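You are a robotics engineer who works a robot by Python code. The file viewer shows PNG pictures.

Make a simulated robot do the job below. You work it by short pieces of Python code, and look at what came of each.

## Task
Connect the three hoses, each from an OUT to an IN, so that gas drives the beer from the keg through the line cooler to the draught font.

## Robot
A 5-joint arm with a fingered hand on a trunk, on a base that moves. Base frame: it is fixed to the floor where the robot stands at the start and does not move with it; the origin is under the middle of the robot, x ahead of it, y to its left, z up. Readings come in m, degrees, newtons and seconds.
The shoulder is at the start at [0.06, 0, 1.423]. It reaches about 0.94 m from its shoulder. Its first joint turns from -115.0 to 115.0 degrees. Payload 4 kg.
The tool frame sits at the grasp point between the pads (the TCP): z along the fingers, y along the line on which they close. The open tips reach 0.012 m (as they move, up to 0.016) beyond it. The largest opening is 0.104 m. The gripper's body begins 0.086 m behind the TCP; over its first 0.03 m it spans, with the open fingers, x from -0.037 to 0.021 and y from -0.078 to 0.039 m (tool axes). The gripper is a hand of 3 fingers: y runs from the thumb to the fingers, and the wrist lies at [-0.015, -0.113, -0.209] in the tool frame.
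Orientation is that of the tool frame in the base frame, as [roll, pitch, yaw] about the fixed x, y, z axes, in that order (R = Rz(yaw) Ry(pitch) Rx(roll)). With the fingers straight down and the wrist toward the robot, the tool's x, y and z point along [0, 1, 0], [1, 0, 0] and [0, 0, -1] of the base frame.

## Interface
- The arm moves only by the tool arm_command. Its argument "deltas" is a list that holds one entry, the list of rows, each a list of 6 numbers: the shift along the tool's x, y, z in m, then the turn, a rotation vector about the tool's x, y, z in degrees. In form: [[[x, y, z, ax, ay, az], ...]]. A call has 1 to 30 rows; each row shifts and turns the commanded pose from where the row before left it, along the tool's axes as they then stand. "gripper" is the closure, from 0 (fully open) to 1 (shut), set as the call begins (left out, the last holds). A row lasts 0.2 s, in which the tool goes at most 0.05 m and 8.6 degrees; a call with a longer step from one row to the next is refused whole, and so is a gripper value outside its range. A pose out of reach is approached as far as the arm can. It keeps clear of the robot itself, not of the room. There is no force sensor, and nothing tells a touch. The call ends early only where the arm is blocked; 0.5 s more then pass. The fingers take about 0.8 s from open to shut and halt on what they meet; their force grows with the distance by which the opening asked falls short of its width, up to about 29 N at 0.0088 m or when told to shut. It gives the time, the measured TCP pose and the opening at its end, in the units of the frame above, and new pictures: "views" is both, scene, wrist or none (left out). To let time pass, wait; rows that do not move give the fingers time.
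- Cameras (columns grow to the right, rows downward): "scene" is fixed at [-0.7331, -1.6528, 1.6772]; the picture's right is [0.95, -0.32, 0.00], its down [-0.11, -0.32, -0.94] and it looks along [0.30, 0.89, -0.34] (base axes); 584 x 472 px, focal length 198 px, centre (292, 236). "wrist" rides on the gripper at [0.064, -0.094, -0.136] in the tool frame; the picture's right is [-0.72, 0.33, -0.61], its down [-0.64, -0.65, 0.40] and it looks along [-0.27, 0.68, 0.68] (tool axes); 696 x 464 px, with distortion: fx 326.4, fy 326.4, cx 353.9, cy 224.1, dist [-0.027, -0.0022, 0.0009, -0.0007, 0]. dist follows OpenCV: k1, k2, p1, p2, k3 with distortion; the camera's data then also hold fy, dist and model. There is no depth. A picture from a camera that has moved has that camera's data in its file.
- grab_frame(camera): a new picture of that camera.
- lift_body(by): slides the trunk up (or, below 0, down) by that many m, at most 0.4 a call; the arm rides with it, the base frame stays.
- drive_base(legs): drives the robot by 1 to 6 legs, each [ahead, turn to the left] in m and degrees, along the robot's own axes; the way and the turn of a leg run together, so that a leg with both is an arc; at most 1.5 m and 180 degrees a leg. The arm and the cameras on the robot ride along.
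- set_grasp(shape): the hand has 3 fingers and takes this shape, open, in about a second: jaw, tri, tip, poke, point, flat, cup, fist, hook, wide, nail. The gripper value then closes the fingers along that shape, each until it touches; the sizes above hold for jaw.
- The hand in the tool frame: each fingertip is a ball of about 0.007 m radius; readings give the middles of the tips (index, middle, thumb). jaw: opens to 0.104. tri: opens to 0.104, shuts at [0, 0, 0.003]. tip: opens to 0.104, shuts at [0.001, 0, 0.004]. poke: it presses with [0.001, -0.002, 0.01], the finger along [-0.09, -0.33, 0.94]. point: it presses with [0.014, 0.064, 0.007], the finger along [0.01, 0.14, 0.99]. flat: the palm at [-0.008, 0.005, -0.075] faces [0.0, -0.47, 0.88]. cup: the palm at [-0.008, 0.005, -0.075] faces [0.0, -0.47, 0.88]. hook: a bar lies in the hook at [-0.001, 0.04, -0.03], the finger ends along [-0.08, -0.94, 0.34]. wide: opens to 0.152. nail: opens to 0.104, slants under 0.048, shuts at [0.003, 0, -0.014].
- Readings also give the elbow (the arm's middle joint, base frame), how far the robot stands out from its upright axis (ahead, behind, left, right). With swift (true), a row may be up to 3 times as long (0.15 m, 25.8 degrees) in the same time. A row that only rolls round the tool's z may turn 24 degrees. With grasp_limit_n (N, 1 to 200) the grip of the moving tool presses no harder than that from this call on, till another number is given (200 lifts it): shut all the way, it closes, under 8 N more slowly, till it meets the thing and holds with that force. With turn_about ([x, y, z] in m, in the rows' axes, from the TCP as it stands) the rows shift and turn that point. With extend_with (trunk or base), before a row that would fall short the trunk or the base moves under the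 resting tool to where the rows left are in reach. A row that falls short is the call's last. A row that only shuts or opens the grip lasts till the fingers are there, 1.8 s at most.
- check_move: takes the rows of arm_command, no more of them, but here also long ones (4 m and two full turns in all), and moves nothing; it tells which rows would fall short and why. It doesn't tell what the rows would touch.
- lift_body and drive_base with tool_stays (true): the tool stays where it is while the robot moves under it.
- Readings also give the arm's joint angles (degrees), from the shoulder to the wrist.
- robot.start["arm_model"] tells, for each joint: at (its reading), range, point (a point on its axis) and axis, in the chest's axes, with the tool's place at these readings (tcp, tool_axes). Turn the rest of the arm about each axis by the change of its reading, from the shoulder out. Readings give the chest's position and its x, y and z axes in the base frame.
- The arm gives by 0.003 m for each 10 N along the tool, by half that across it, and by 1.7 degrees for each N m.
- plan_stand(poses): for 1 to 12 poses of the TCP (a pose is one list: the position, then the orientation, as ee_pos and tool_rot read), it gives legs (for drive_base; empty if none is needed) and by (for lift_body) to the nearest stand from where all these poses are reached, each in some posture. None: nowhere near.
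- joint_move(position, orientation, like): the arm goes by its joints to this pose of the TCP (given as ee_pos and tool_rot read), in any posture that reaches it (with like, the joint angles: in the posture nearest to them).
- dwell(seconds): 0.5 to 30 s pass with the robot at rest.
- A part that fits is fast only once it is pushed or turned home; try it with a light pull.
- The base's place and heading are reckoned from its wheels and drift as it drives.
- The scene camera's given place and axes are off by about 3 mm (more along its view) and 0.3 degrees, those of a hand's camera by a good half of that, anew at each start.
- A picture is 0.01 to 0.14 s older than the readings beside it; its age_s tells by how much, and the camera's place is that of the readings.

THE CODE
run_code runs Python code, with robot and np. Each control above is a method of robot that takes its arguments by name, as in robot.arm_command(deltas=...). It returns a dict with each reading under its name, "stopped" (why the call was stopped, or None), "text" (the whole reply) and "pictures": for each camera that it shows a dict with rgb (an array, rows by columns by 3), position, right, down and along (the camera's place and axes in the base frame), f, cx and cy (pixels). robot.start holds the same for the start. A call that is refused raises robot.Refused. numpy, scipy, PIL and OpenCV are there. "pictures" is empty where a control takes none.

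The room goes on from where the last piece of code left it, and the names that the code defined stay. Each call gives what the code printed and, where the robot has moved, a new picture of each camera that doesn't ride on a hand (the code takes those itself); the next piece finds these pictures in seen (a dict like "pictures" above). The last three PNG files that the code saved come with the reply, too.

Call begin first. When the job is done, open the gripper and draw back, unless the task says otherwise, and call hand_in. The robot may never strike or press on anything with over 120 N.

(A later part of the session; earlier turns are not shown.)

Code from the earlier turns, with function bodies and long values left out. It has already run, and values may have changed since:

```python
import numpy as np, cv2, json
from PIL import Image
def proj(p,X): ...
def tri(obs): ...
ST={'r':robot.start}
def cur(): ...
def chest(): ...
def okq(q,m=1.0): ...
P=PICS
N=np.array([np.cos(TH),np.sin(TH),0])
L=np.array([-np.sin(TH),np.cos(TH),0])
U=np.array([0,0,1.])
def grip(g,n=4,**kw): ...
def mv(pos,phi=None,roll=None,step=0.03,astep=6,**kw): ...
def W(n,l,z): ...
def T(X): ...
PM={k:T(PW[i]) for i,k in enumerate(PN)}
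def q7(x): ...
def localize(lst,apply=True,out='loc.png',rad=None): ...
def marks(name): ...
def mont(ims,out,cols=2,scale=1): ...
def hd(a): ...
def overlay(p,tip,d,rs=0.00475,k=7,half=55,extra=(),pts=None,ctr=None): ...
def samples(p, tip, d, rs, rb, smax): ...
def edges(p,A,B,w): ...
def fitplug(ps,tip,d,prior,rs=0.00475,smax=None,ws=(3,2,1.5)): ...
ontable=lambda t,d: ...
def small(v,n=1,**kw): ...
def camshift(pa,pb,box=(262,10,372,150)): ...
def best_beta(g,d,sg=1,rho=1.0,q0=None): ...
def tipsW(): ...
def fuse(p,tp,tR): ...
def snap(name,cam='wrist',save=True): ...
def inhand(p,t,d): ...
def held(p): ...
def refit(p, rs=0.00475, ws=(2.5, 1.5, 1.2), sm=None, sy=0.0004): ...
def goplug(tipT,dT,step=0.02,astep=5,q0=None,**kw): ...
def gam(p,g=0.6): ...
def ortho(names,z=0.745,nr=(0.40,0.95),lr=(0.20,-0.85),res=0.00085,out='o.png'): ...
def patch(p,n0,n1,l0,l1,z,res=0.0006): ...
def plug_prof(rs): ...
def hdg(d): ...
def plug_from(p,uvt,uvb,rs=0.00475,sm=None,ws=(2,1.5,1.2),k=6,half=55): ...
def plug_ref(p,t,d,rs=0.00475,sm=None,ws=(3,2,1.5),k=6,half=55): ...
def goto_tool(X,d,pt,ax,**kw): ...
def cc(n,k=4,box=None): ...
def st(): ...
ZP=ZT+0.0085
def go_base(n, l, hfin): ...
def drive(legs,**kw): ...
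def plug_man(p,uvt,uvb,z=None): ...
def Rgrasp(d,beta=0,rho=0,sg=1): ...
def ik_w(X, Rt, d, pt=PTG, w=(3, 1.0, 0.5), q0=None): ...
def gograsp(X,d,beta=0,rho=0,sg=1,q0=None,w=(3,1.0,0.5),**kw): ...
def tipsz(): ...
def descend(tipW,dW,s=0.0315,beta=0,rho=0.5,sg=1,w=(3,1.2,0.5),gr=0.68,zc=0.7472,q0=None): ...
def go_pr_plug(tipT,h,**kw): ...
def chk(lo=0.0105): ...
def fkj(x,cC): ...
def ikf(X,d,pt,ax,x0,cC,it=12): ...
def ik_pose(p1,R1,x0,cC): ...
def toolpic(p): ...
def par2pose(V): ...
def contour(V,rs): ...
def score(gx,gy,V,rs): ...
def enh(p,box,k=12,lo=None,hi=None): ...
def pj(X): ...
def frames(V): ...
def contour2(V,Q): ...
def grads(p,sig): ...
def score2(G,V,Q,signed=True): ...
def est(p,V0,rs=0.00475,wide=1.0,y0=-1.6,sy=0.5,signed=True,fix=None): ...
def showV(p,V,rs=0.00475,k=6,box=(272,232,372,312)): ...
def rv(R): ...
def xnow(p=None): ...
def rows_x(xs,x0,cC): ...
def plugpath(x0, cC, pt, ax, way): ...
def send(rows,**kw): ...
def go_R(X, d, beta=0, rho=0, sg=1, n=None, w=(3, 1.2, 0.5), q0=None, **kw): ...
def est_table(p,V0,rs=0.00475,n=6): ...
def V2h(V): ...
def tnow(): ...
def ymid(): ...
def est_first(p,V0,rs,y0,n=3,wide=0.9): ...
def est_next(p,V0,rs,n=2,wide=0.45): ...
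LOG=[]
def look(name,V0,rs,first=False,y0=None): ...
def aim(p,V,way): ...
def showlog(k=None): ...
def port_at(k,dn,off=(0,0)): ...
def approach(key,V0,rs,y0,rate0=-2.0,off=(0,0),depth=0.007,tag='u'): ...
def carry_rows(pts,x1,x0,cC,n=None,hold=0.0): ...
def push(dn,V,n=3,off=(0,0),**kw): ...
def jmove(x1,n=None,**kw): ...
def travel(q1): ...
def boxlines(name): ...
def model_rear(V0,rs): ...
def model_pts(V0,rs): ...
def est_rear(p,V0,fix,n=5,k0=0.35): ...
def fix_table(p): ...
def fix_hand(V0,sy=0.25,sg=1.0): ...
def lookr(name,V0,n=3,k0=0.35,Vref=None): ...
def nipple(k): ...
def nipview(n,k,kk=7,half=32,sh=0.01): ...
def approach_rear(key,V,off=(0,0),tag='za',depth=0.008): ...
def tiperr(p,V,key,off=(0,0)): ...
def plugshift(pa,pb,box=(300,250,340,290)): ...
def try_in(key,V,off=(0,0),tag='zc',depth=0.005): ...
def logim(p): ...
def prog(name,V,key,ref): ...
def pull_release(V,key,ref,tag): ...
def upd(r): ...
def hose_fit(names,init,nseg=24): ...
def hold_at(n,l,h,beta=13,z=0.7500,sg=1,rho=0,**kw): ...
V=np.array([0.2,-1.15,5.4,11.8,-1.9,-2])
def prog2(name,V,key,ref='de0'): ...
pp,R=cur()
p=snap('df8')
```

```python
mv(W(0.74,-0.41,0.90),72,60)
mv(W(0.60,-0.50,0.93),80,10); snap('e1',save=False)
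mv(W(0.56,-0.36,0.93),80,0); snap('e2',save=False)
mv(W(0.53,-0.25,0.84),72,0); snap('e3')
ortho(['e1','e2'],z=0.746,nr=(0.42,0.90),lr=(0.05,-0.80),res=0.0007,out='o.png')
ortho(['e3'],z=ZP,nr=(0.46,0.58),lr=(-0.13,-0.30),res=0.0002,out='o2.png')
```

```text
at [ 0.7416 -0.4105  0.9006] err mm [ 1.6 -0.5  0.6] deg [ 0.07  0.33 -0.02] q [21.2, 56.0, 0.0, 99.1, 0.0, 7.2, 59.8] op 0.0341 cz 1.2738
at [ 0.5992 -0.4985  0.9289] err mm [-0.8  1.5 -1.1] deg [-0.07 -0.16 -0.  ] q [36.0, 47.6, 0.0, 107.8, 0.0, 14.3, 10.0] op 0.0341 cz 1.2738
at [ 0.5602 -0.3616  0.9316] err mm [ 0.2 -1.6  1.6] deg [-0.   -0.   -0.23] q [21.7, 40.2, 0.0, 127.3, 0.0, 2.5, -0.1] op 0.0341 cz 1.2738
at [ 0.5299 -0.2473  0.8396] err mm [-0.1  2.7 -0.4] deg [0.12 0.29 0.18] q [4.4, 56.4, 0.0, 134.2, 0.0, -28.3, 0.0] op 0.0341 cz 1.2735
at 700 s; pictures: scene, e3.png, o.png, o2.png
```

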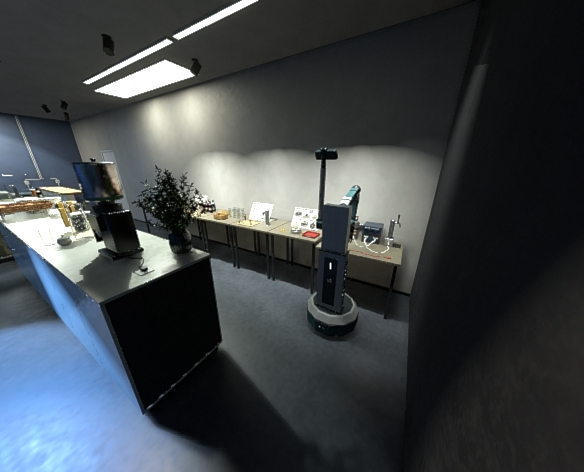

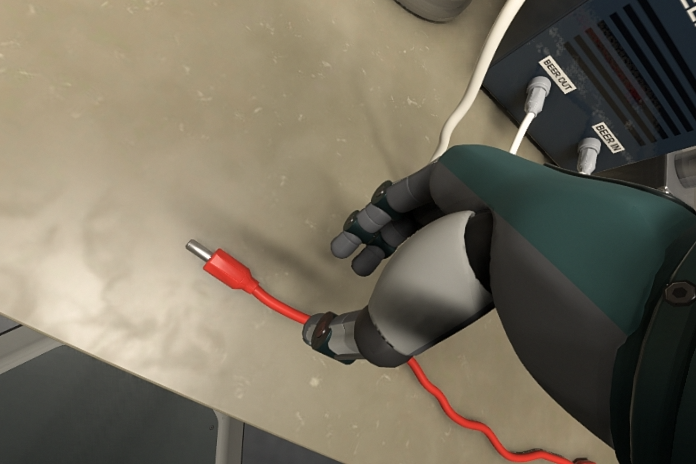

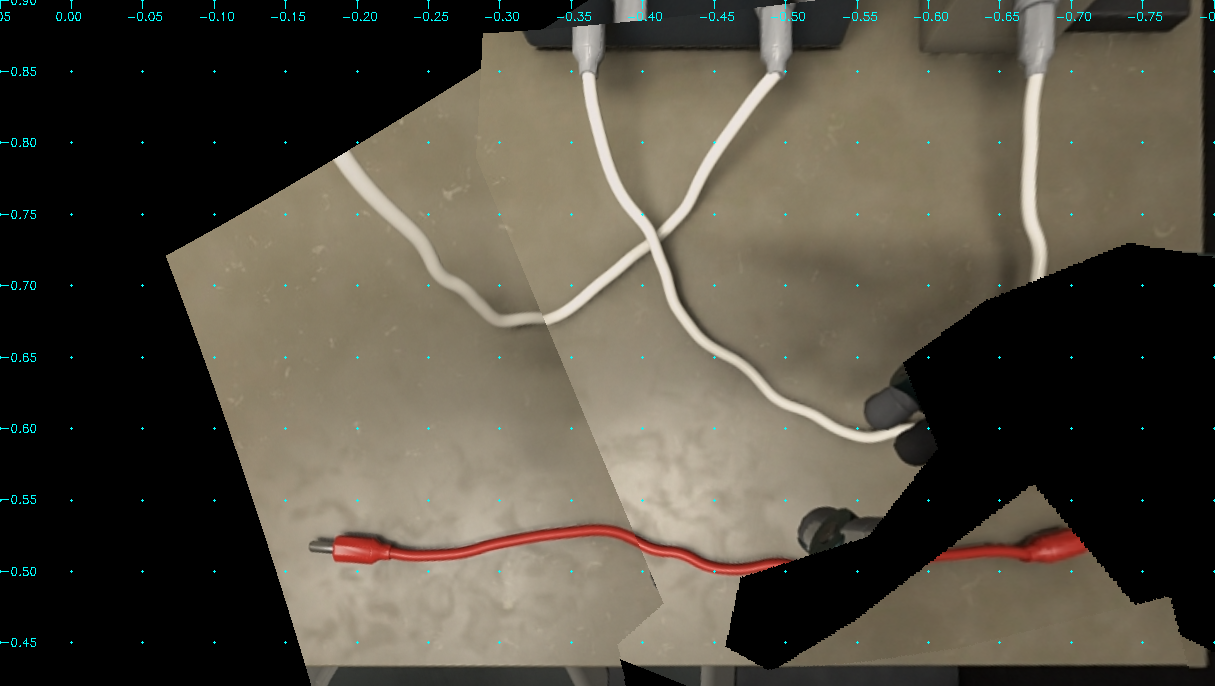

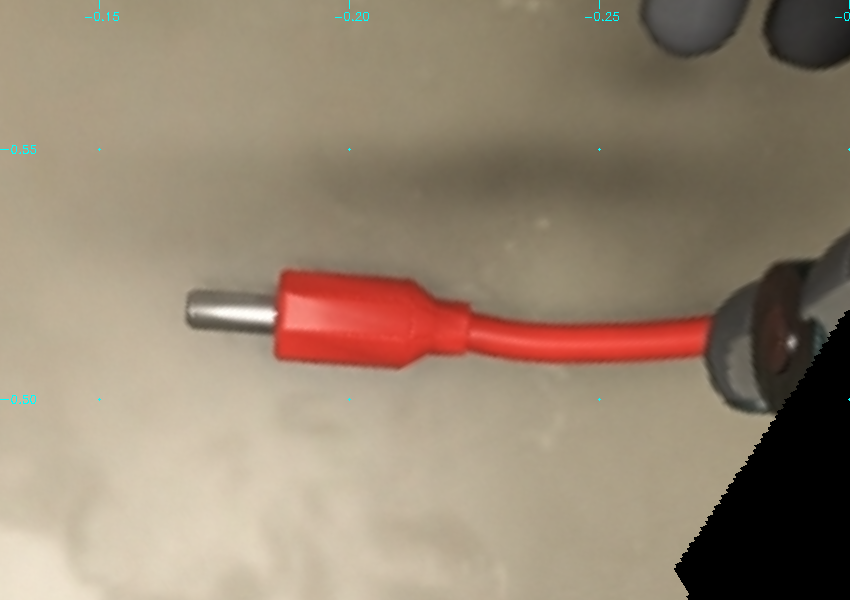

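```python
tR_=W(0.5182,-0.168,ZP);dR_=hd(86.2)
mv(W(0.58,-0.12,1.00),65,40)
mv(W(0.72,-0.05,1.06),40,75); snap('f1',save=False)
mv(W(0.77,-0.03,1.07),58,95); snap('f2',save=False)
mv(W(0.76,-0.12,1.09),55,85); snap('f3',save=False)
mv(W(0.74,-0.15,1.09),45,80); snap('f4',save=False)
mont([marks(n) for n in ['f1','f2','f3','f4']],'m.png',cols=2)
for n in ['f1','f2','f3','f4']: print(n,{k:np.round(proj(P[n],W(*PM[k]))).tolist() for k in ['GO','GI']})
```

```text
at [ 0.5774 -0.1215  0.9986] err mm [-2.6 -1.5 -1.4] deg [-0.11 -0.31  0.18] q [-13.2, 26.4, 0.0, 142.3, 0.0, -14.0, 39.7] op 0.0341 cz 1.2735
at [ 0.7211 -0.0489  1.0614] err mm [1.1 1.1 1.4] deg [-0.11  0.07  0.27] q [-17.4, 32.7, 0.0, 131.1, 0.0, -33.7, 74.9] op 0.0341 cz 1.2735
at [ 0.7711 -0.0302  1.0687] err mm [ 1.1 -0.2 -1.3] deg [ 0.12  0.19 -0.36] q [-18.4, 33.9, 0.0, 112.6, 0.0, 1.7, 95.4] op 0.0341 cz 1.2735
at [ 0.7593 -0.1225  1.0895] err mm [-0.7 -2.5 -0.5] deg [-0.03 -0.26  0.04] q [-9.1, 27.3, 0.0, 121.0, 0.0, -3.6, 84.9] op 0.0341 cz 1.2735
at [ 0.741  -0.1488  1.0903] err mm [1.  1.2 0.3] deg [ 0.23  0.33 -0.06] q [-6.5, 25.7, 0.0, 131.0, 0.0, -21.3, 80.3] op 0.0341 cz 1.2735
f1 {'GO': [255.0, 205.0], 'GI': [410.0, 140.0]}
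f2 {'GO': [257.0, 232.0], 'GI': [408.0, 107.0]}
f3 {'GO': [169.0, 312.0], 'GI': [315.0, 198.0]}
f4 {'GO': [148.0, 326.0], 'GI': [292.0, 220.0]}
at 710 s; pictures: scene, m.png
```

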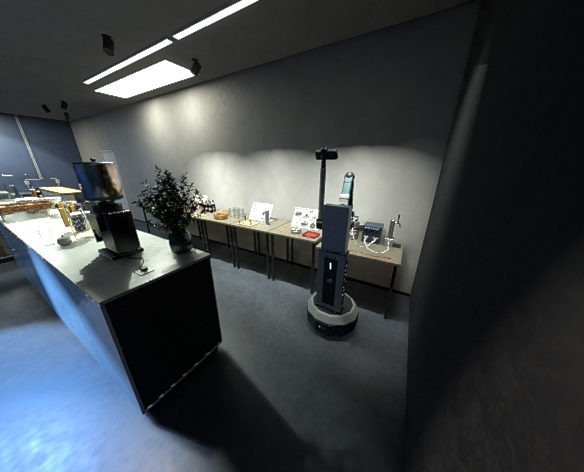

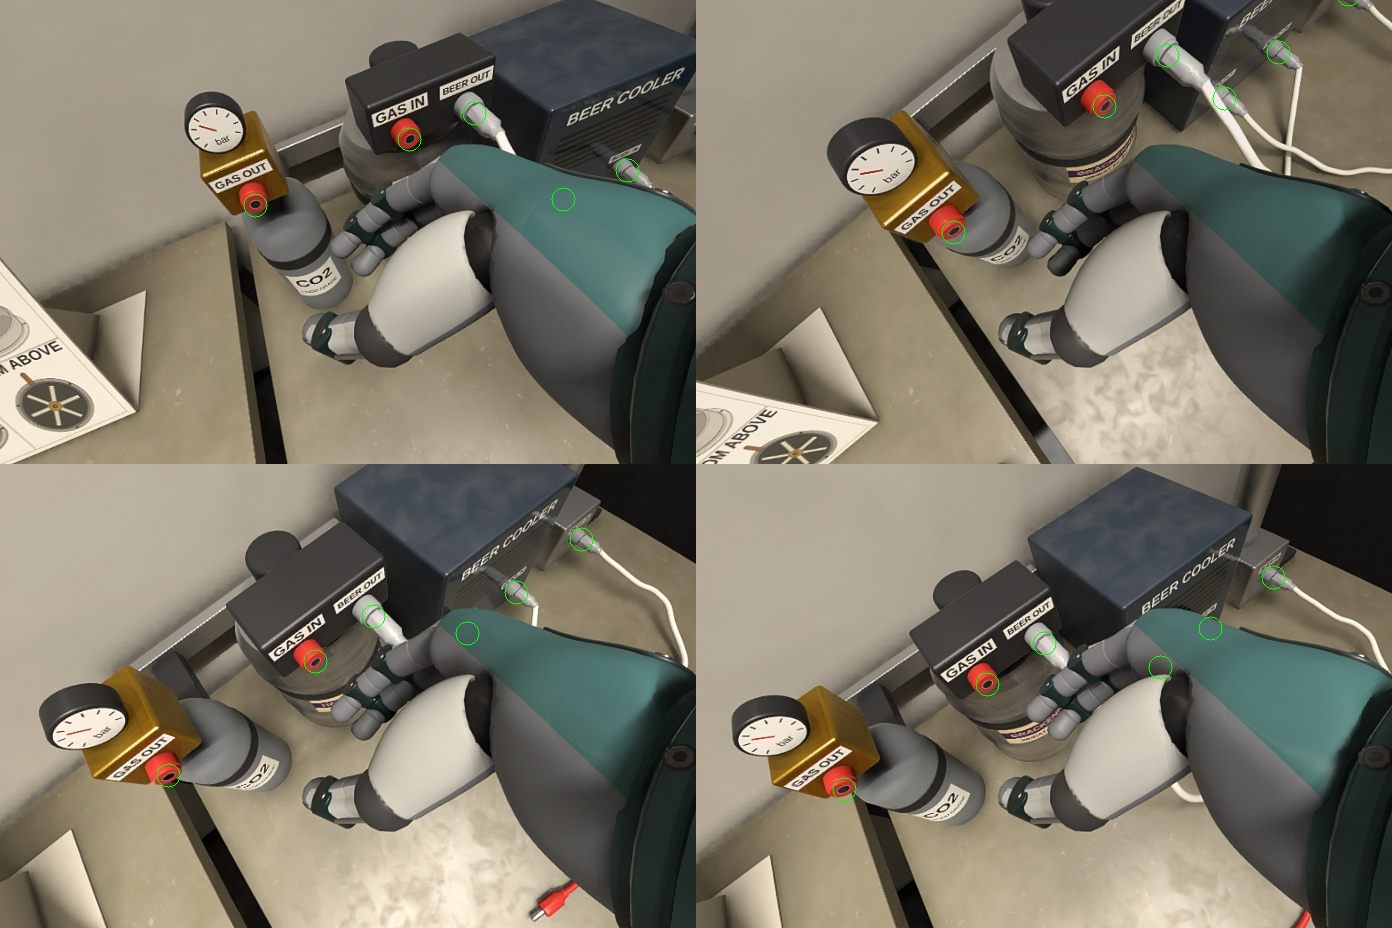

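```python
localize([('b1','GO'),('b1','GI'),('b2','GO'),('b2','GI'),('f1','GO'),('f1','GI'),('f2','GO'),('f2','GI'),('f3','GO'),('f3','GI'),('f4','GO'),('f4','GI')])
G_=tri([(P['f1'],(215.5,129)),(P['f2'],(880-696,170)),(P['f3'],(88,729-464)),(P['f4'],(774-696,736-464)),(P['b1'],(99,152))])
print(G_)
G0=G_[0] if isinstance(G_,tuple) else G_
print('gauge face centre',T(G0))
for b in [0,5,10]:
    for dn in [-0.016,0.025]:
        x1,e=ikf(port_at('GO',dn),N,*V2h([1,-1,4,b,-2,0]),[-20,54,76,45,100],chest());pp,R=fkj(x1,chest())[:2]
        print(b,dn,np.round(x1,1),okq(q7(x1)),'cam',T(pp+R@np.array([0.064,-0.094,-0.136])),'body',[np.round(T(pp+R@np.array(c)),3).tolist() for c in [(0.021,0.039,-0.086),(0.021,-0.078,-0.086),(0.021,0.039,-0.116),(0.021,-0.078,-0.116)]])
```

```text
shift mm [ 0.2336 -0.2187  0.1902] deg -0.0004997178684107825 sd [0.3795 0.2333 1.2202 0.2357] res [[-1.5, -0.4], [-1.1, -0.6], [0.6, -0.4], [0.3, -0.4], [0.5, 0.6], [0.4, 0.6], [-0.8, 1.0], [-0.7, 0.7], [0.3, -1.0], [0.2, -0.4], [1.1, 0.1], [0.9, 0.1]] chi 15.221598091123854
(array([0.6542, 0.5666, 1.0835]), [[0.2, -0.0], [0.6, 0.4], [1.6, -1.3], [-1.3, -0.1], [-0.9, 0.4]])
gauge face centre [ 0.88   -0.0008  1.0835]
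0 -0.016 [-20.4  54.1  72.7  54.5 110. ] True cam [ 0.8687 -0.0106  1.1879] body [[0.821, -0.086, 1.069], [0.825, 0.008, 1.139], [0.821, -0.104, 1.093], [0.825, -0.01, 1.163]]
0 0.025 [-19.2  61.4  58.4  61.5 108.8] True cam [ 0.9097 -0.0107  1.1879] body [[0.862, -0.086, 1.069], [0.866, 0.008, 1.139], [0.862, -0.104, 1.093], [0.866, -0.01, 1.163]]
5 -0.016 [-20.5  51.3  78.6  47.1 113.2] True cam [ 0.8563 -0.0178  1.1917] body [[0.813, -0.088, 1.068], [0.817, 0.004, 1.141], [0.811, -0.107, 1.092], [0.815, -0.015, 1.164]]
5 0.025 [-19.3  57.8  65.7  53.5 112. ] True cam [ 0.8973 -0.0176  1.1917] body [[0.854, -0.088, 1.068], [0.858, 0.004, 1.141], [0.852, -0.107, 1.092], [0.856, -0.014, 1.164]]
10 -0.016 [-20.7  49.   84.   39.9 116.5] True cam [ 0.8435 -0.0252  1.1943] body [[0.805, -0.09, 1.066], [0.809, -0.0, 1.141], [0.8, -0.109, 1.089], [0.804, -0.019, 1.164]]
10 0.025 [-19.5  55.   72.1  45.8 115.3] True cam [ 0.8845 -0.0248  1.1944] body [[0.846, -0.09, 1.066], [0.85, 0.0, 1.141], [0.841, -0.109, 1.089], [0.845, -0.019, 1.164]]
at 710 s; pictures: loc.png
```

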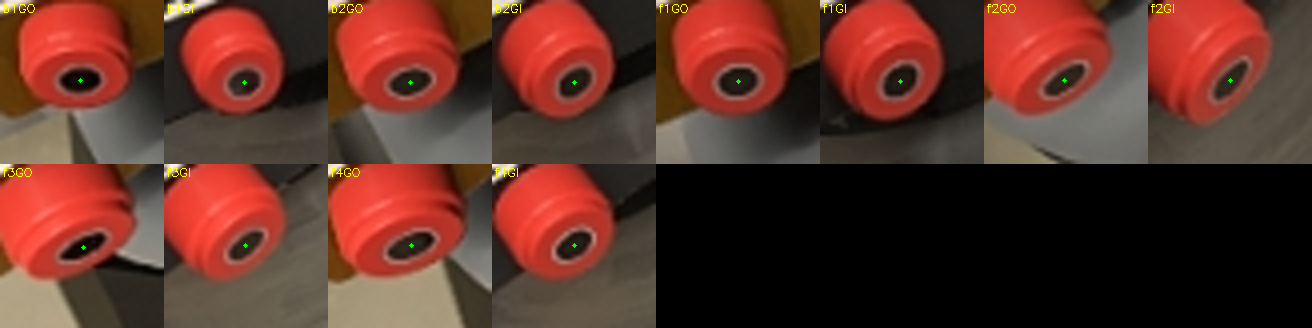

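```python
mv(W(0.60,-0.14,1.02),60,40)
mv(W(0.53,-0.20,0.86),60,15)
g=tR_-dR_*0.0325; d2=hd(85)
descend(g+d2*0.0325,d2,s=0.0325,beta=10,rho=0,sg=1,gr=0.72,zc=0.7495,q0=[-4,80,0,130,0,-68,15])
p=snap('g1',save=False)
V,s=est_table(p,[0,ymid(),4,10,0,0],0.004);print(np.round(V,1),s,ymid())
mont([p['rgb'],showV(p,V,0.004)[:464]],'m.png')
```

```text
at [ 0.5995 -0.1419  1.02  ] err mm [-0.5 -1.9  0. ] deg [ 0.12 -0.32  0.03] q [-9.7, 23.5, 0.0, 143.3, 0.0, -17.2, 39.9] op 0.0341 cz 1.2735
at [ 0.5295 -0.1987  0.8604] err mm [-0.5  1.3  0.4] deg [0.06 0.44 0.24] q [-2.8, 56.9, 0.0, 142.4, 0.0, -49.0, 15.0] op 0.0341 cz 1.2735
ori err (rho,beta,yaw) [-0.   1.4 -5.6] at [ 0.5145 -0.2009  0.7828] err mm [-1.2 -0.2 -0.7] deg [-0.01 -0.6  -0.09] q [-2.5, 78.8, 0.0, 134.8, 0.0, -72.0, 14.1] op 0.031 cz 1.2736
ori err (rho,beta,yaw) [-0.   1.4 -5.6] at [ 0.5168 -0.2019  0.7596] err mm [ 1.1 -1.2  0.1] deg [-0.19  0.04  0.1 ] q [-2.4, 82.3, 0.0, 130.9, 0.0, -71.1, 13.9] op 0.031 cz 1.2735
[0.757  0.7542 0.7559]
ori err (rho,beta,yaw) [-0.   1.4 -5.6] at [ 0.5171 -0.2006  0.7537] err mm [1.3 0.2 0.7] deg [ 0.26  0.25 -0.06] q [-2.7, 83.1, 0.0, 129.8, 0.0, -70.6, 14.4] op 0.031 cz 1.2735
[0.7511 0.7481 0.7501]
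along [0.0252 0.043  0.0304] across [ 0.0238  0.0217 -0.0219]
[-0.6 -0.7  3.6  8.8  0.5  1. ] 19.488002496996696 -0.8750000000000008
at 718 s; pictures: scene, m.png
```

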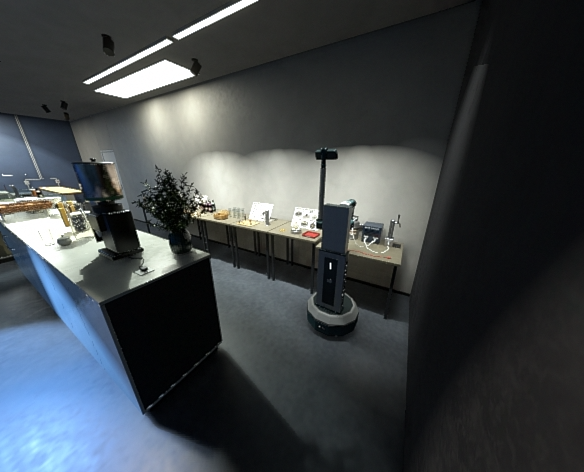

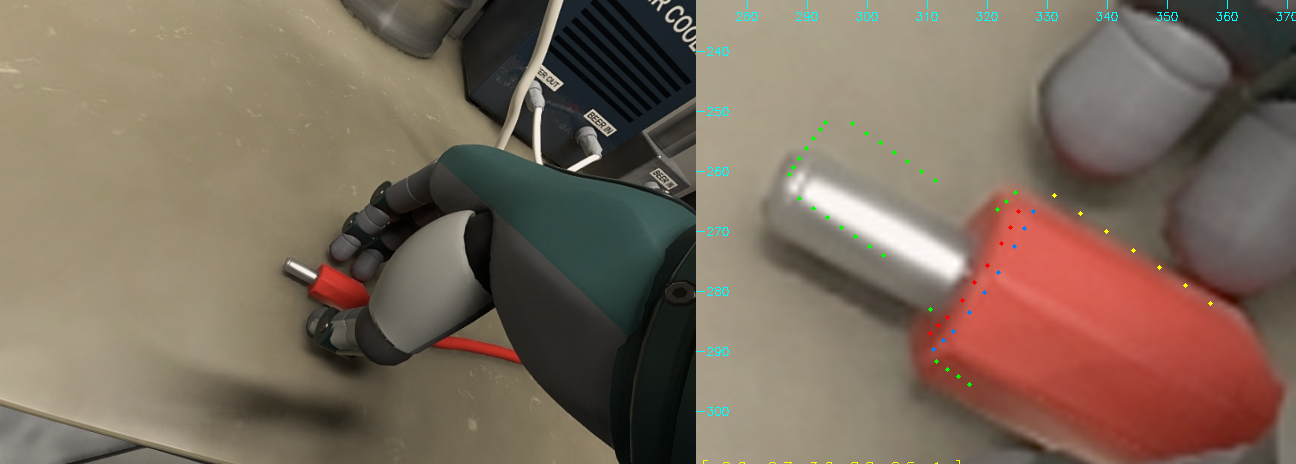

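```python
RED=True
def grads(p,sig):
    im=cv2.GaussianBlur(p['rgb'][200:340,230:400].astype(np.float32),(0,0),sig);out=[]
    for g in (np.log(im.mean(2)+25)*100,(im[...,0]-im[...,1])/(im[...,0]+im[...,1]+12)*200):
        g=cv2.resize(g,None,fx=3,fy=3,interpolation=cv2.INTER_CUBIC);k=np.array([[-1.5,0,1.5]],np.float32)*(1+sig)
        out+=[cv2.filter2D(g,-1,k),cv2.filter2D(g,-1,k.T)]
    return out
def score2(G,V,Q,signed=True):
    uv,n=contour2(V,Q);u=((uv[...,0]-230+.5)*3-.5).astype(np.float32);v=((uv[...,1]-200+.5)*3-.5).astype(np.float32)
    g=cv2.remap(G[0],u,v,cv2.INTER_LINEAR)*n[...,0]+cv2.remap(G[1],u,v,cv2.INTER_LINEAR)*n[...,1];ty=Q[:,9]
    g=np.where((ty>=2)|((ty==0)&(not signed)),np.abs(g),g)/np.where((ty==1)|(ty==3),12,30)
    s=np.sign(g)*np.log1p(np.abs(g))
    if RED:
        body=(Q[:,0]>0.0175)&((ty==0)|(ty==2))
        c=-(cv2.remap(G[2],u,v,cv2.INTER_LINEAR)*n[...,0]+cv2.remap(G[3],u,v,cv2.INTER_LINEAR)*n[...,1])/22
        s=np.where(body,0.4*np.abs(s)+1.2*np.sign(c)*np.log1p(np.abs(c)),np.where(ty==1,0.5*np.abs(s),s))
    return s@Q[:,10]
for i in range(3):
    V,s=est_table(p,[0,ymid(),4,9,-2,0],0.004);print(np.round(V,1),s,ymid())
im0=showV(p,V,0.004)
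grip(1.0,n=5,grasp_limit_n=7);st()
grip(1.0,n=2,grasp_limit_n=14);st();print(tipsz())
p=snap('g2',save=False)
for i in range(3):
    V,s=est_table(p,[0.6,ymid(),4,9,-2,0],0.004);print(np.round(V,1),s,ymid())
mont([im0,showV(p,V,0.004)],'m.png')
```

```text
[ 0.1 -0.9  4.3  8.7 -6.7  3.1] 35.11531029937224 -0.8750000000000008
[ 0.2 -1.2  4.1  8.7 -6.3  0.7] 35.26669935273683 -0.8750000000000008
[ 0.1 -1.   4.3  8.7 -6.6  1.9] 34.83840465410182 -0.8750000000000008
t 719.7 op 0.0147 [[0.0081, 0.0104, 0.004], [-0.0073, 0.013, 0.0041], [0.0004, -0.015, 0.0026]]
t 720.3 op 0.013 [[0.0089, 0.0113, 0.0037], [-0.009, 0.0128, 0.0033], [0.0004, -0.015, 0.0026]]
[0.7514 0.7491 0.7513]
[ 0.  -1.5  4.3  8.6 -7.3  2.6] 32.28793276268023 -1.4749999999999996
[ 0.1 -1.8  4.3  8.6 -7.   5.8] 33.55507771580292 -1.4749999999999996
[ 0.2 -1.5  4.2  8.9  1.1  6. ] 26.132050200312374 -1.4749999999999996
at 720 s; pictures: scene, m.png
```

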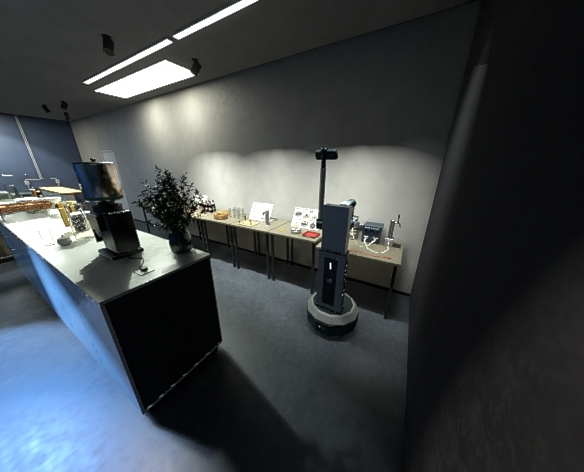

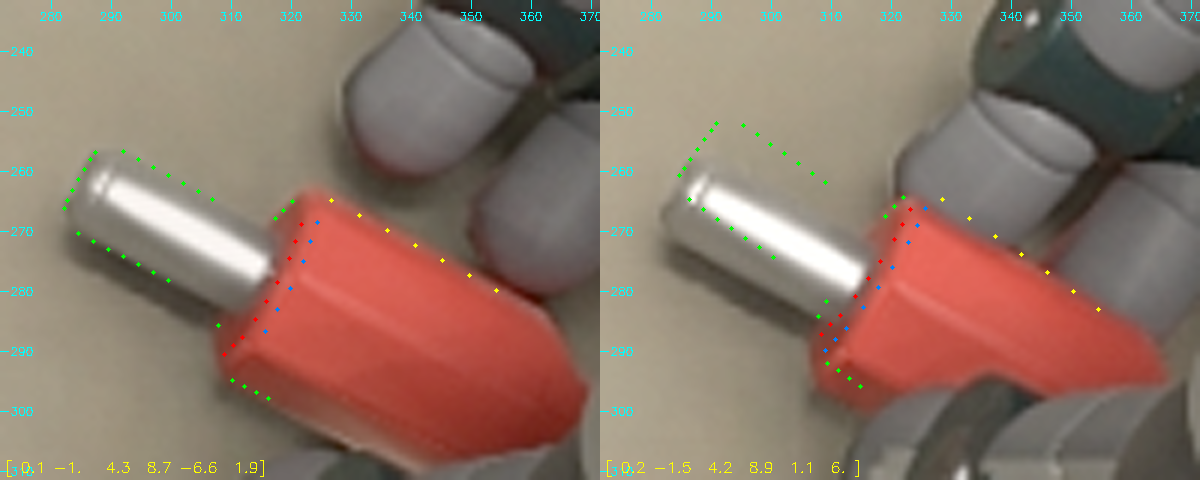

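```python
import time
t_=time.time();V,s=est_table(p,[0.1,-1.7,4.3,8.6,-7,4],0.004);print(np.round(V,1),s,time.time()-t_)
VT=V.copy();y0=-1.7
t_=time.time()
for i in range(4):
    Vx,s=est_first(p,VT+np.array([0,0,0,-4,2,0]),0.004,y0,n=4);print(np.round(Vx,1),round(s,1),np.round(V2h(Vx)[0]*1000-V2h(VT)[0]*1000,1))
print((time.time()-t_)/4)
mont([showV(p,VT,0.004),showV(p,Vx,0.004)],'m.png')
Vt=VT+np.array([0,0,0,-3,2,0])
x0,cC=xnow(p);x1,e=ikf(port_at('GO',-0.018),N,*V2h(Vt),[-20,51,78,47,113],cC);print(x1,e)
rows=carry_rows([W(0.522,-0.195,0.785),W(0.56,-0.07,0.92),W(0.63,0.005,1.01),W(0.74,0.003,1.027)],x1,x0,cC,hold=0.1);print(len(rows))
print(robot.check_move(deltas=[rows])['text'][:600])
```

```text
[  0.   -2.    4.1   8.8 -11.8   3.4] 32.30480684732645 0.4246797561645508
[ 0.3 -1.8  3.8 22.9 -8.7  0.1] 23.9 [-1.5  2.   7. ]
[ 0.5 -1.8  3.3 23.3 -9.   0.2] 24.2 [-1.5  1.8  6.8]
[ 0.5 -2.1  4.  21.7 -7.1 -8.1] 20.8 [-1.   2.4  6.7]
[  0.3  -1.8   3.6  21.2 -10.   -9.1] 21.8 [-1.3  1.3  6. ]
0.28681010007858276
[-20.8216  53.1863  74.5366  53.6777 120.2128] 1.6993469272509427e-10
18
every row is in reach
fingertips at the last pose, as now bent (base frame): [[0.608, 0.51, 1.012], [0.593, 0.499, 1.011], [0.589, 0.524, 1.029]]
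at 720 s; pictures: scene, m.png
```

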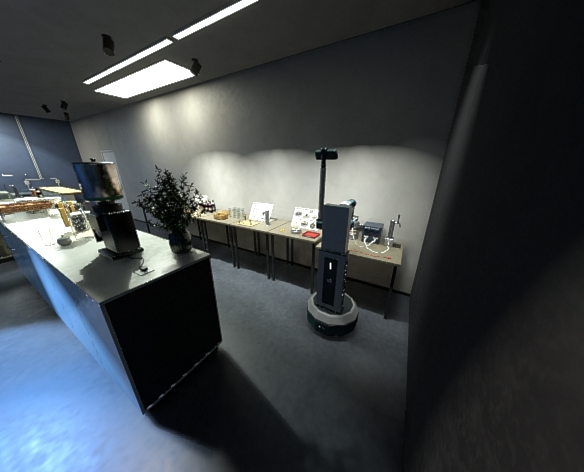

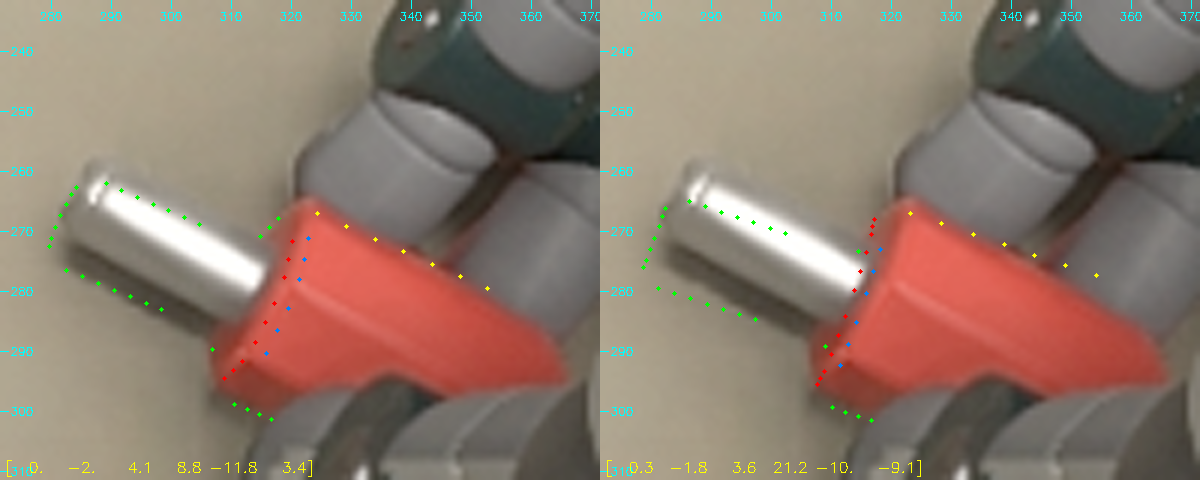

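```python
def chan(p):
    im=cv2.GaussianBlur(p['rgb'].astype(np.float32),(0,0),0.6)
    b=(im[...,0]-im[...,2])/(im[...,0]+im[...,2]+12)
    op=cv2.morphologyEx(im.mean(2),cv2.MORPH_OPEN,cv2.getStructuringElement(cv2.MORPH_ELLIPSE,(9,9)))
    f=lambda a,lo,hi:cv2.resize(np.repeat((255*np.clip((a[235:315,270:370]-lo)/(hi-lo),0,1)).astype(np.uint8)[...,None],3,2),None,fx=5,fy=5,interpolation=cv2.INTER_CUBIC)
    return [f(b,-0.02,0.2),f(op,0,220)]
mont(chan(P['g2'])+chan(P['d4'])+chan(P['g1']),'m.png',cols=2)
print([ (n,np.round(V_,1)) for n,V_,r_ in LOG if r_][-12:])
```

```text
[('d1', array([ 0.4, -1.1,  5.3, 11.7, -1.8, -2.4])), ('d2', array([ 0.4, -1.1,  5.2, 11.9, -1.8, -1.9])), ('d3', array([ 0. , -1.2,  5.4, 12.3, -2.2, -1.6])), ('d4', array([ 0.2, -1.2,  5.7, 11.3, -1.8, -2.5]))]
at 720 s; pictures: m.png
```

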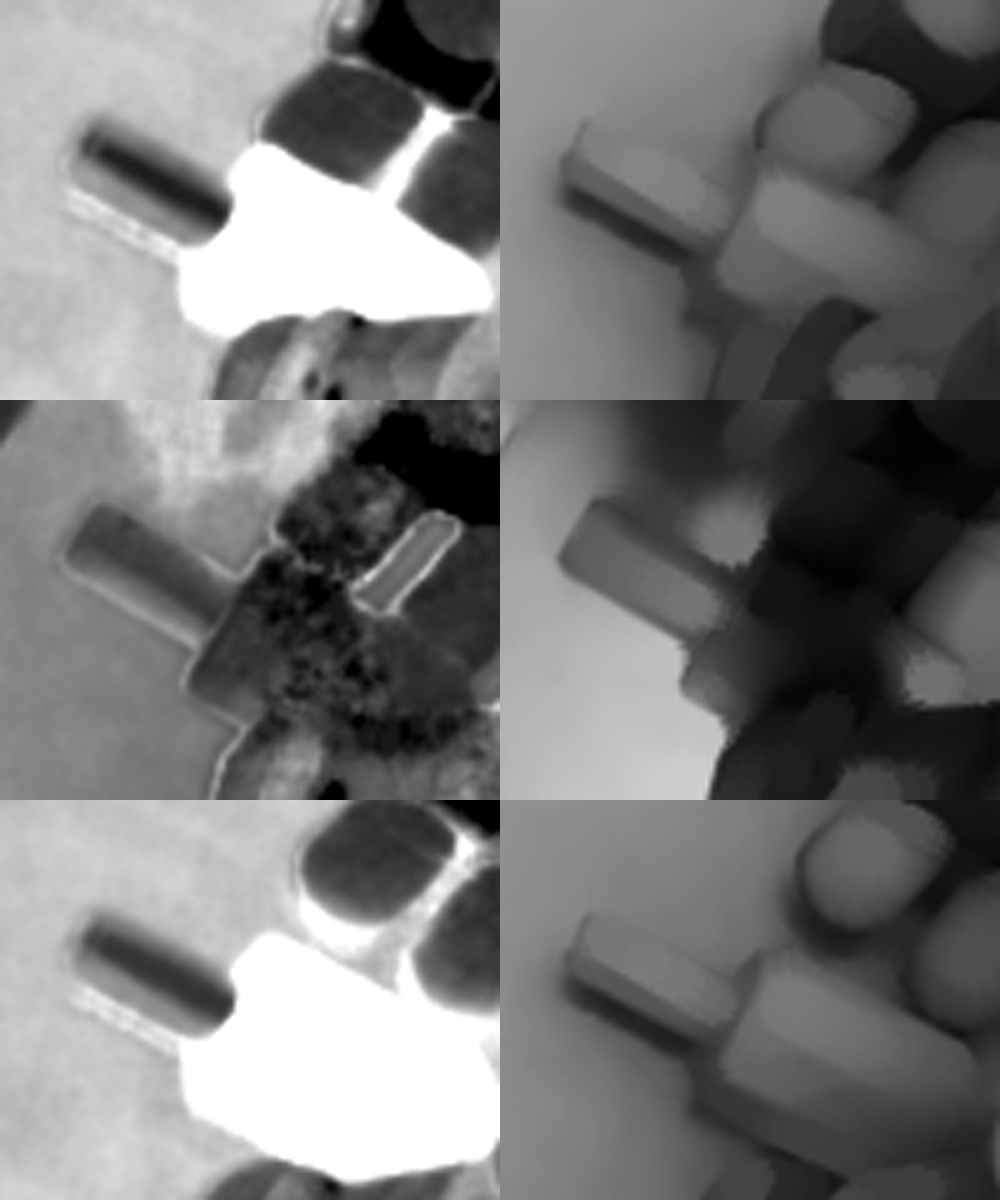

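```python
def approach3(key,V0,rs,y0,tag,rate0=-1.5,depth=0.0055,off=(0,0)):
    p,V,s=look(tag+'1',V0,rs,True,y0);t1=tnow();V1=V.copy()
    if s<28 or not(-8<V[3]<22): print('abort');return V
    Vp=V.copy();Vp[3]+=rate0*1.0
    aim(p,Vp,[(port_at(key,-0.0085,off),N,2)])
    if ST['short']: return V
    p,V2,s=look(tag+'2',Vp,rs);t2=tnow()
    if s<27 or abs(V2[3]-V1[3])>9: print('abort');return V2
    rate=(V2-V1)[2:4]/(t2-t1)*0.6+np.array([0,rate0])*0.3
    Vp=V2.copy();Vp[2:4]+=rate*0.6
    e1=tiperr(p,Vp,key,off);t,d=V2h(Vp);tw=p['tp']+p['tR']@t;print(' e',np.round(e1,1),'rate',np.round(rate,1))
    aim(p,Vp,[(tw+N*(-0.0035-e1[0]*1e-3)-0.8e-3*(L*e1[1]+U*e1[2]),N,1)])
    p,V3,s=look(tag+'3',Vp,rs);t3=tnow()
    if s<25: print('abort');return V3
    rate=(V3-V1)[2:4]/(t3-t1)*0.8
    Vp=0.7*V3+0.3*Vp;Vp[2:4]+=rate*0.45
    e2=tiperr(p,Vp,key,off);t,d=V2h(Vp);tw=p['tp']+p['tR']@t;print(' e',np.round(e2,1),'rate',np.round(rate,1))
    if np.hypot(*e2[1:])>3.5: print('abort');return Vp
    c=-0.6e-3*(L*e2[1]+U*e2[2])
    aim(p,Vp,[(tw+N*0.002+c,N,1),(tw+N*(depth-e2[0]*1e-3)+c,N,2)])
    q=snap(tag+'4',save=False);print('end',np.round(tiperr(q,Vp,key,off),1),'shift',plugshift(p,q));st();return Vp
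Vt=np.array([0.1,-1.7,4.3,6,-5.5,3]);p=snap('g3',save=False)
x0,cC=xnow(p);x1,e=ikf(port_at('GO',-0.019,(0,0.002)),N,*V2h(Vt),[-20,51,78,47,113],cC)
rows=carry_rows([W(0.522,-0.195,0.785),W(0.56,-0.07,0.92),W(0.63,0.005,1.01),W(0.74,0.003,1.027)],x1,x0,cC,hold=0.1)
n0=len(LOG)
send(rows,gripper=1.0,grasp_limit_n=18)
if not ST['short']:
    V=approach3('GO',Vt,0.004,-1.7,'h')
showlog(len(LOG)-n0)
p=snap('h5');mont([cc('h5',k=6,box=(250,215,370,315))],'m1.png',cols=1)
```

```text
h1 t 725.0 V [-1.3 -1.5  5.9  3.7 -5.8  1.1] s 56 tip [0.8295 0.0037 1.0214] dir [ 0.999 -0.025  0.032] op 0.0113
h2 t 726.4 V [-0.4 -1.6  5.8  1.  -4.2  1.8] s 59 tip [ 0.8431 -0.0017  1.0201] dir [ 1.    -0.029  0.   ] op 0.0112
 e [-6.9 -2.1 -0.9] rate [-0.  -1.6]
h3 t 727.5 V [-0.6 -1.7  6.  -0.5 -4.3  1.1] s 61 tip [ 0.8473 -0.0008  1.0213] dir [ 1.    -0.01   0.013] op 0.0111
 e [-2.6 -1.   0.2] rate [ 0.  -1.4]
end [ 1.4 -2.7  0.5] shift [0.25 0.75]
t 728.9 op 0.011 [[0.008, 0.0103, 0.0042], [-0.0096, 0.012, 0.004], [-0.0027, -0.0157, 0.0019]]
at 730 s; pictures: scene, log.png, h5.png, m1.png
```

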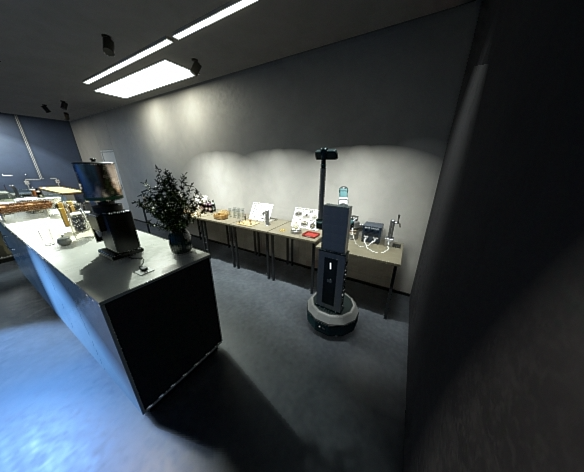

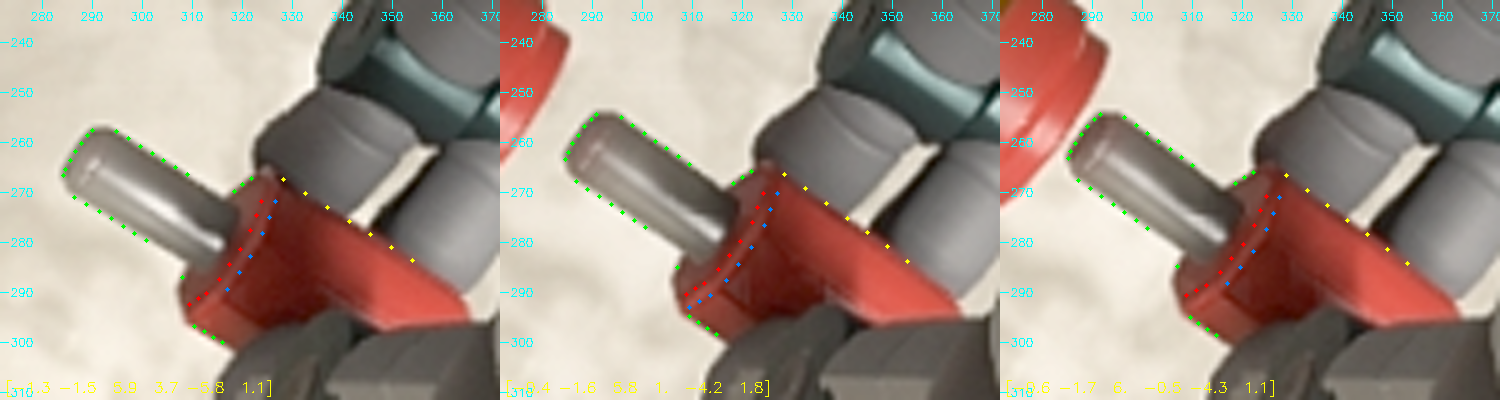

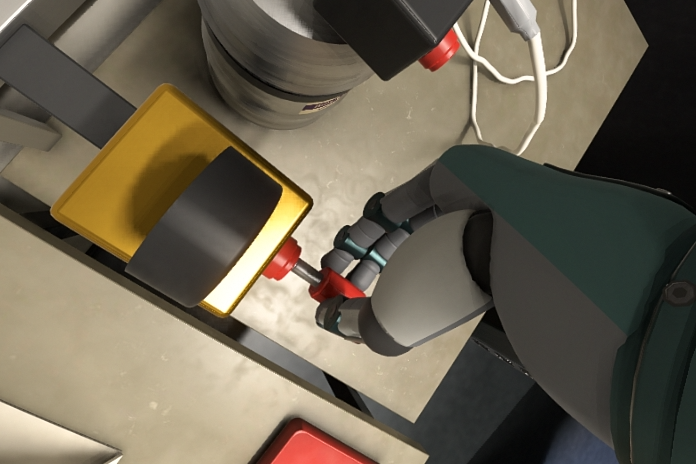

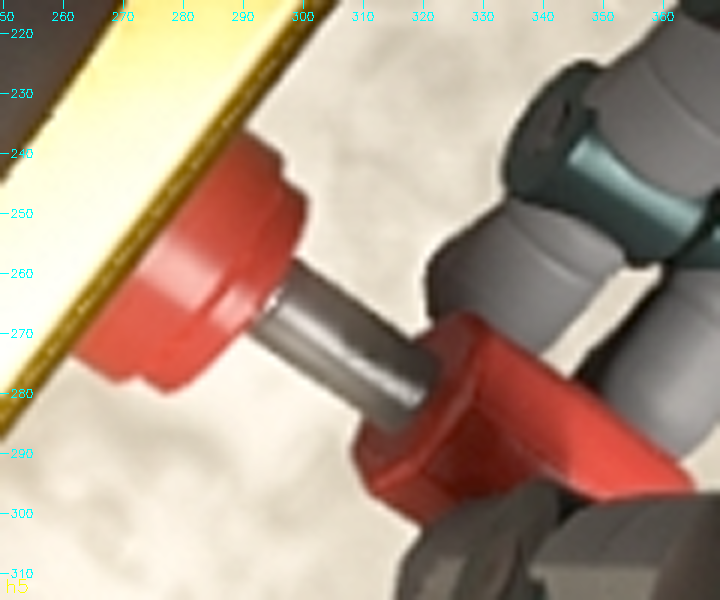

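```python
mont([nipview(n,'GO',kk=8,half=36,sh=-0.002) for n in ['h1','h2','h3','h4','h5']],'m.png',cols=3)
for n in ['h3','h4','h5']: print(n,np.round(tiperr(P[n],V,'GO'),1),T(P[n]['position']))
p=P['h5'];V5,s=est_next(p,V,0.004);print(np.round(V5,1),s,np.round(tiperr(p,V5,'GO'),1))
mont([showV(p,V5,0.004)],'m1.png',cols=1)
```

```text
h3 [-2.6 -1.   0.2] [ 0.8853 -0.0129  1.1896]
h4 [ 1.4 -2.7  0.5] [ 0.894  -0.0126  1.189 ]
h5 [ 1.3 -2.7  0.3] [ 0.8941 -0.0125  1.1887]
[-2.3 -1.7  6.  -3.3 -6.4  3.5] 47.76063884788033 [-0.4 -2.4  2.1]
at 730 s; pictures: m.png, m1.png
```

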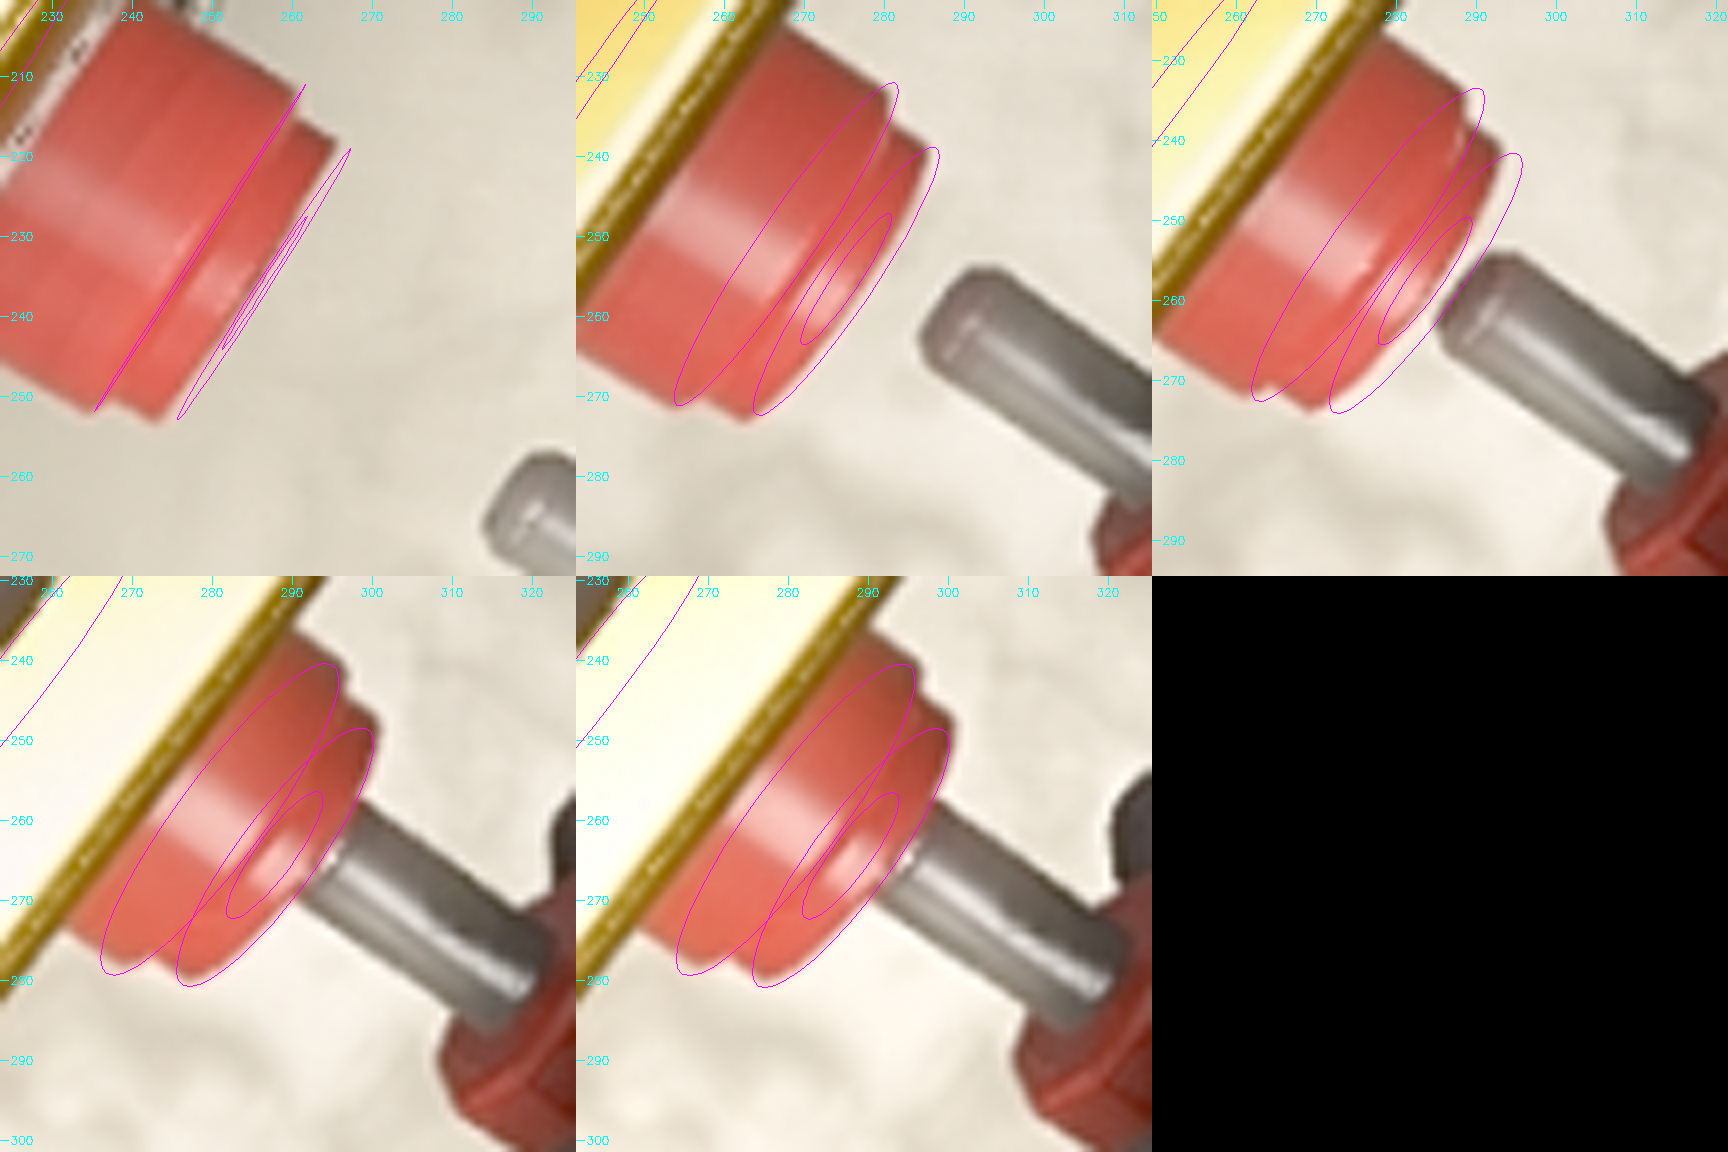

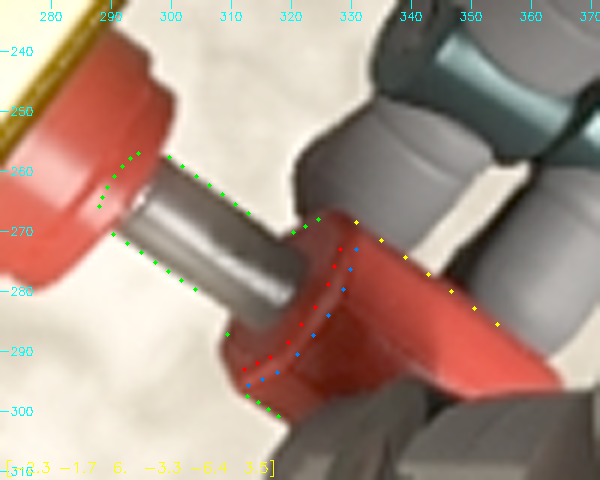

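```python
Vs={n:V_ for n,V_,r_ in LOG[-3:]};Vs['h5']=V5
for n in ['h1','h2','h3','h5']:
    out=[]
    for yw in [-2,-4,-6,-8,-10]:
        V0=Vs[n].copy();V0[3]+=1.48*(yw-V0[4]);V0[4]=yw
        fx=lambda V,yw=yw:0.5*((V[:,4]-yw)/0.3)**2-0.5*((V[:,4]+3)/6)**2
        Vx,s=max([est(P[n],V0,rs=0.004,wide=0.3,y0=-1.7,sy=0.15,fix=fx) for _ in range(3)],key=lambda a:a[1])
        out.append('yaw %.1f b %.1f z %.1f s %.1f e %s'%(Vx[4],Vx[3],Vx[2],s,np.round(tiperr(P[n],Vx,'GO'),1)))
    print(n);print('\n'.join(out))
fts=[]
for i in range(1):
    print(ST['r']['fingertips'])
```

```text
h1
yaw -1.9 b 9.8 z 5.6 s 55.8 e [-20.5   4.1  -3.6]
yaw -4.1 b 5.9 z 5.7 s 56.6 e [-20.5   3.8  -1.2]
yaw -6.0 b 3.9 z 5.4 s 58.9 e [-20.4   3.8   0.5]
yaw -7.7 b 2.1 z 5.3 s 53.0 e [-20.3   3.7   1.9]
yaw -9.8 b -2.2 z 5.5 s 48.1 e [-20.4   3.4   4.4]
h2
yaw -1.8 b 4.8 z 5.6 s 58.4 e [-6.9 -1.6 -3.5]
yaw -4.0 b 1.4 z 5.7 s 60.5 e [-6.9 -1.8 -1.4]
yaw -5.7 b -0.6 z 5.5 s 55.1 e [-6.7 -1.8  0.2]
yaw -7.7 b -4.0 z 5.4 s 52.4 e [-6.7 -2.   2.5]
yaw -9.7 b -7.0 z 5.3 s 46.4 e [-6.3 -2.1  4.4]
h3
yaw -2.0 b 2.9 z 6.1 s 60.4 e [-2.8 -0.7 -2.4]
yaw -4.1 b -0.4 z 6.0 s 60.3 e [-2.7 -0.9 -0.1]
yaw -5.8 b -1.6 z 5.6 s 59.4 e [-2.5 -0.8  1.3]
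yaw -7.9 b -4.7 z 5.6 s 54.4 e [-2.6 -0.9  3.2]
yaw -9.6 b -7.5 z 5.6 s 48.1 e [-2.4 -1.   5. ]
h5
yaw -2.2 b 2.6 z 6.2 s 47.3 e [-0.7 -2.2 -2. ]
yaw -4.0 b 0.3 z 6.0 s 50.5 e [-0.5 -2.3 -0.3]
yaw -6.1 b -2.9 z 6.1 s 53.8 e [-0.5 -2.3  1.7]
yaw -7.9 b -4.7 z 5.6 s 54.5 e [-0.3 -2.3  3.5]
yaw -9.9 b -8.1 z 5.6 s 50.5 e [-0.4 -2.5  5.6]
[[0.008, 0.0103, 0.0042], [-0.0096, 0.012, 0.004], [-0.0027, -0.0157, 0.0019]]
at 730 s; pictures: none, as the robot has not moved
```

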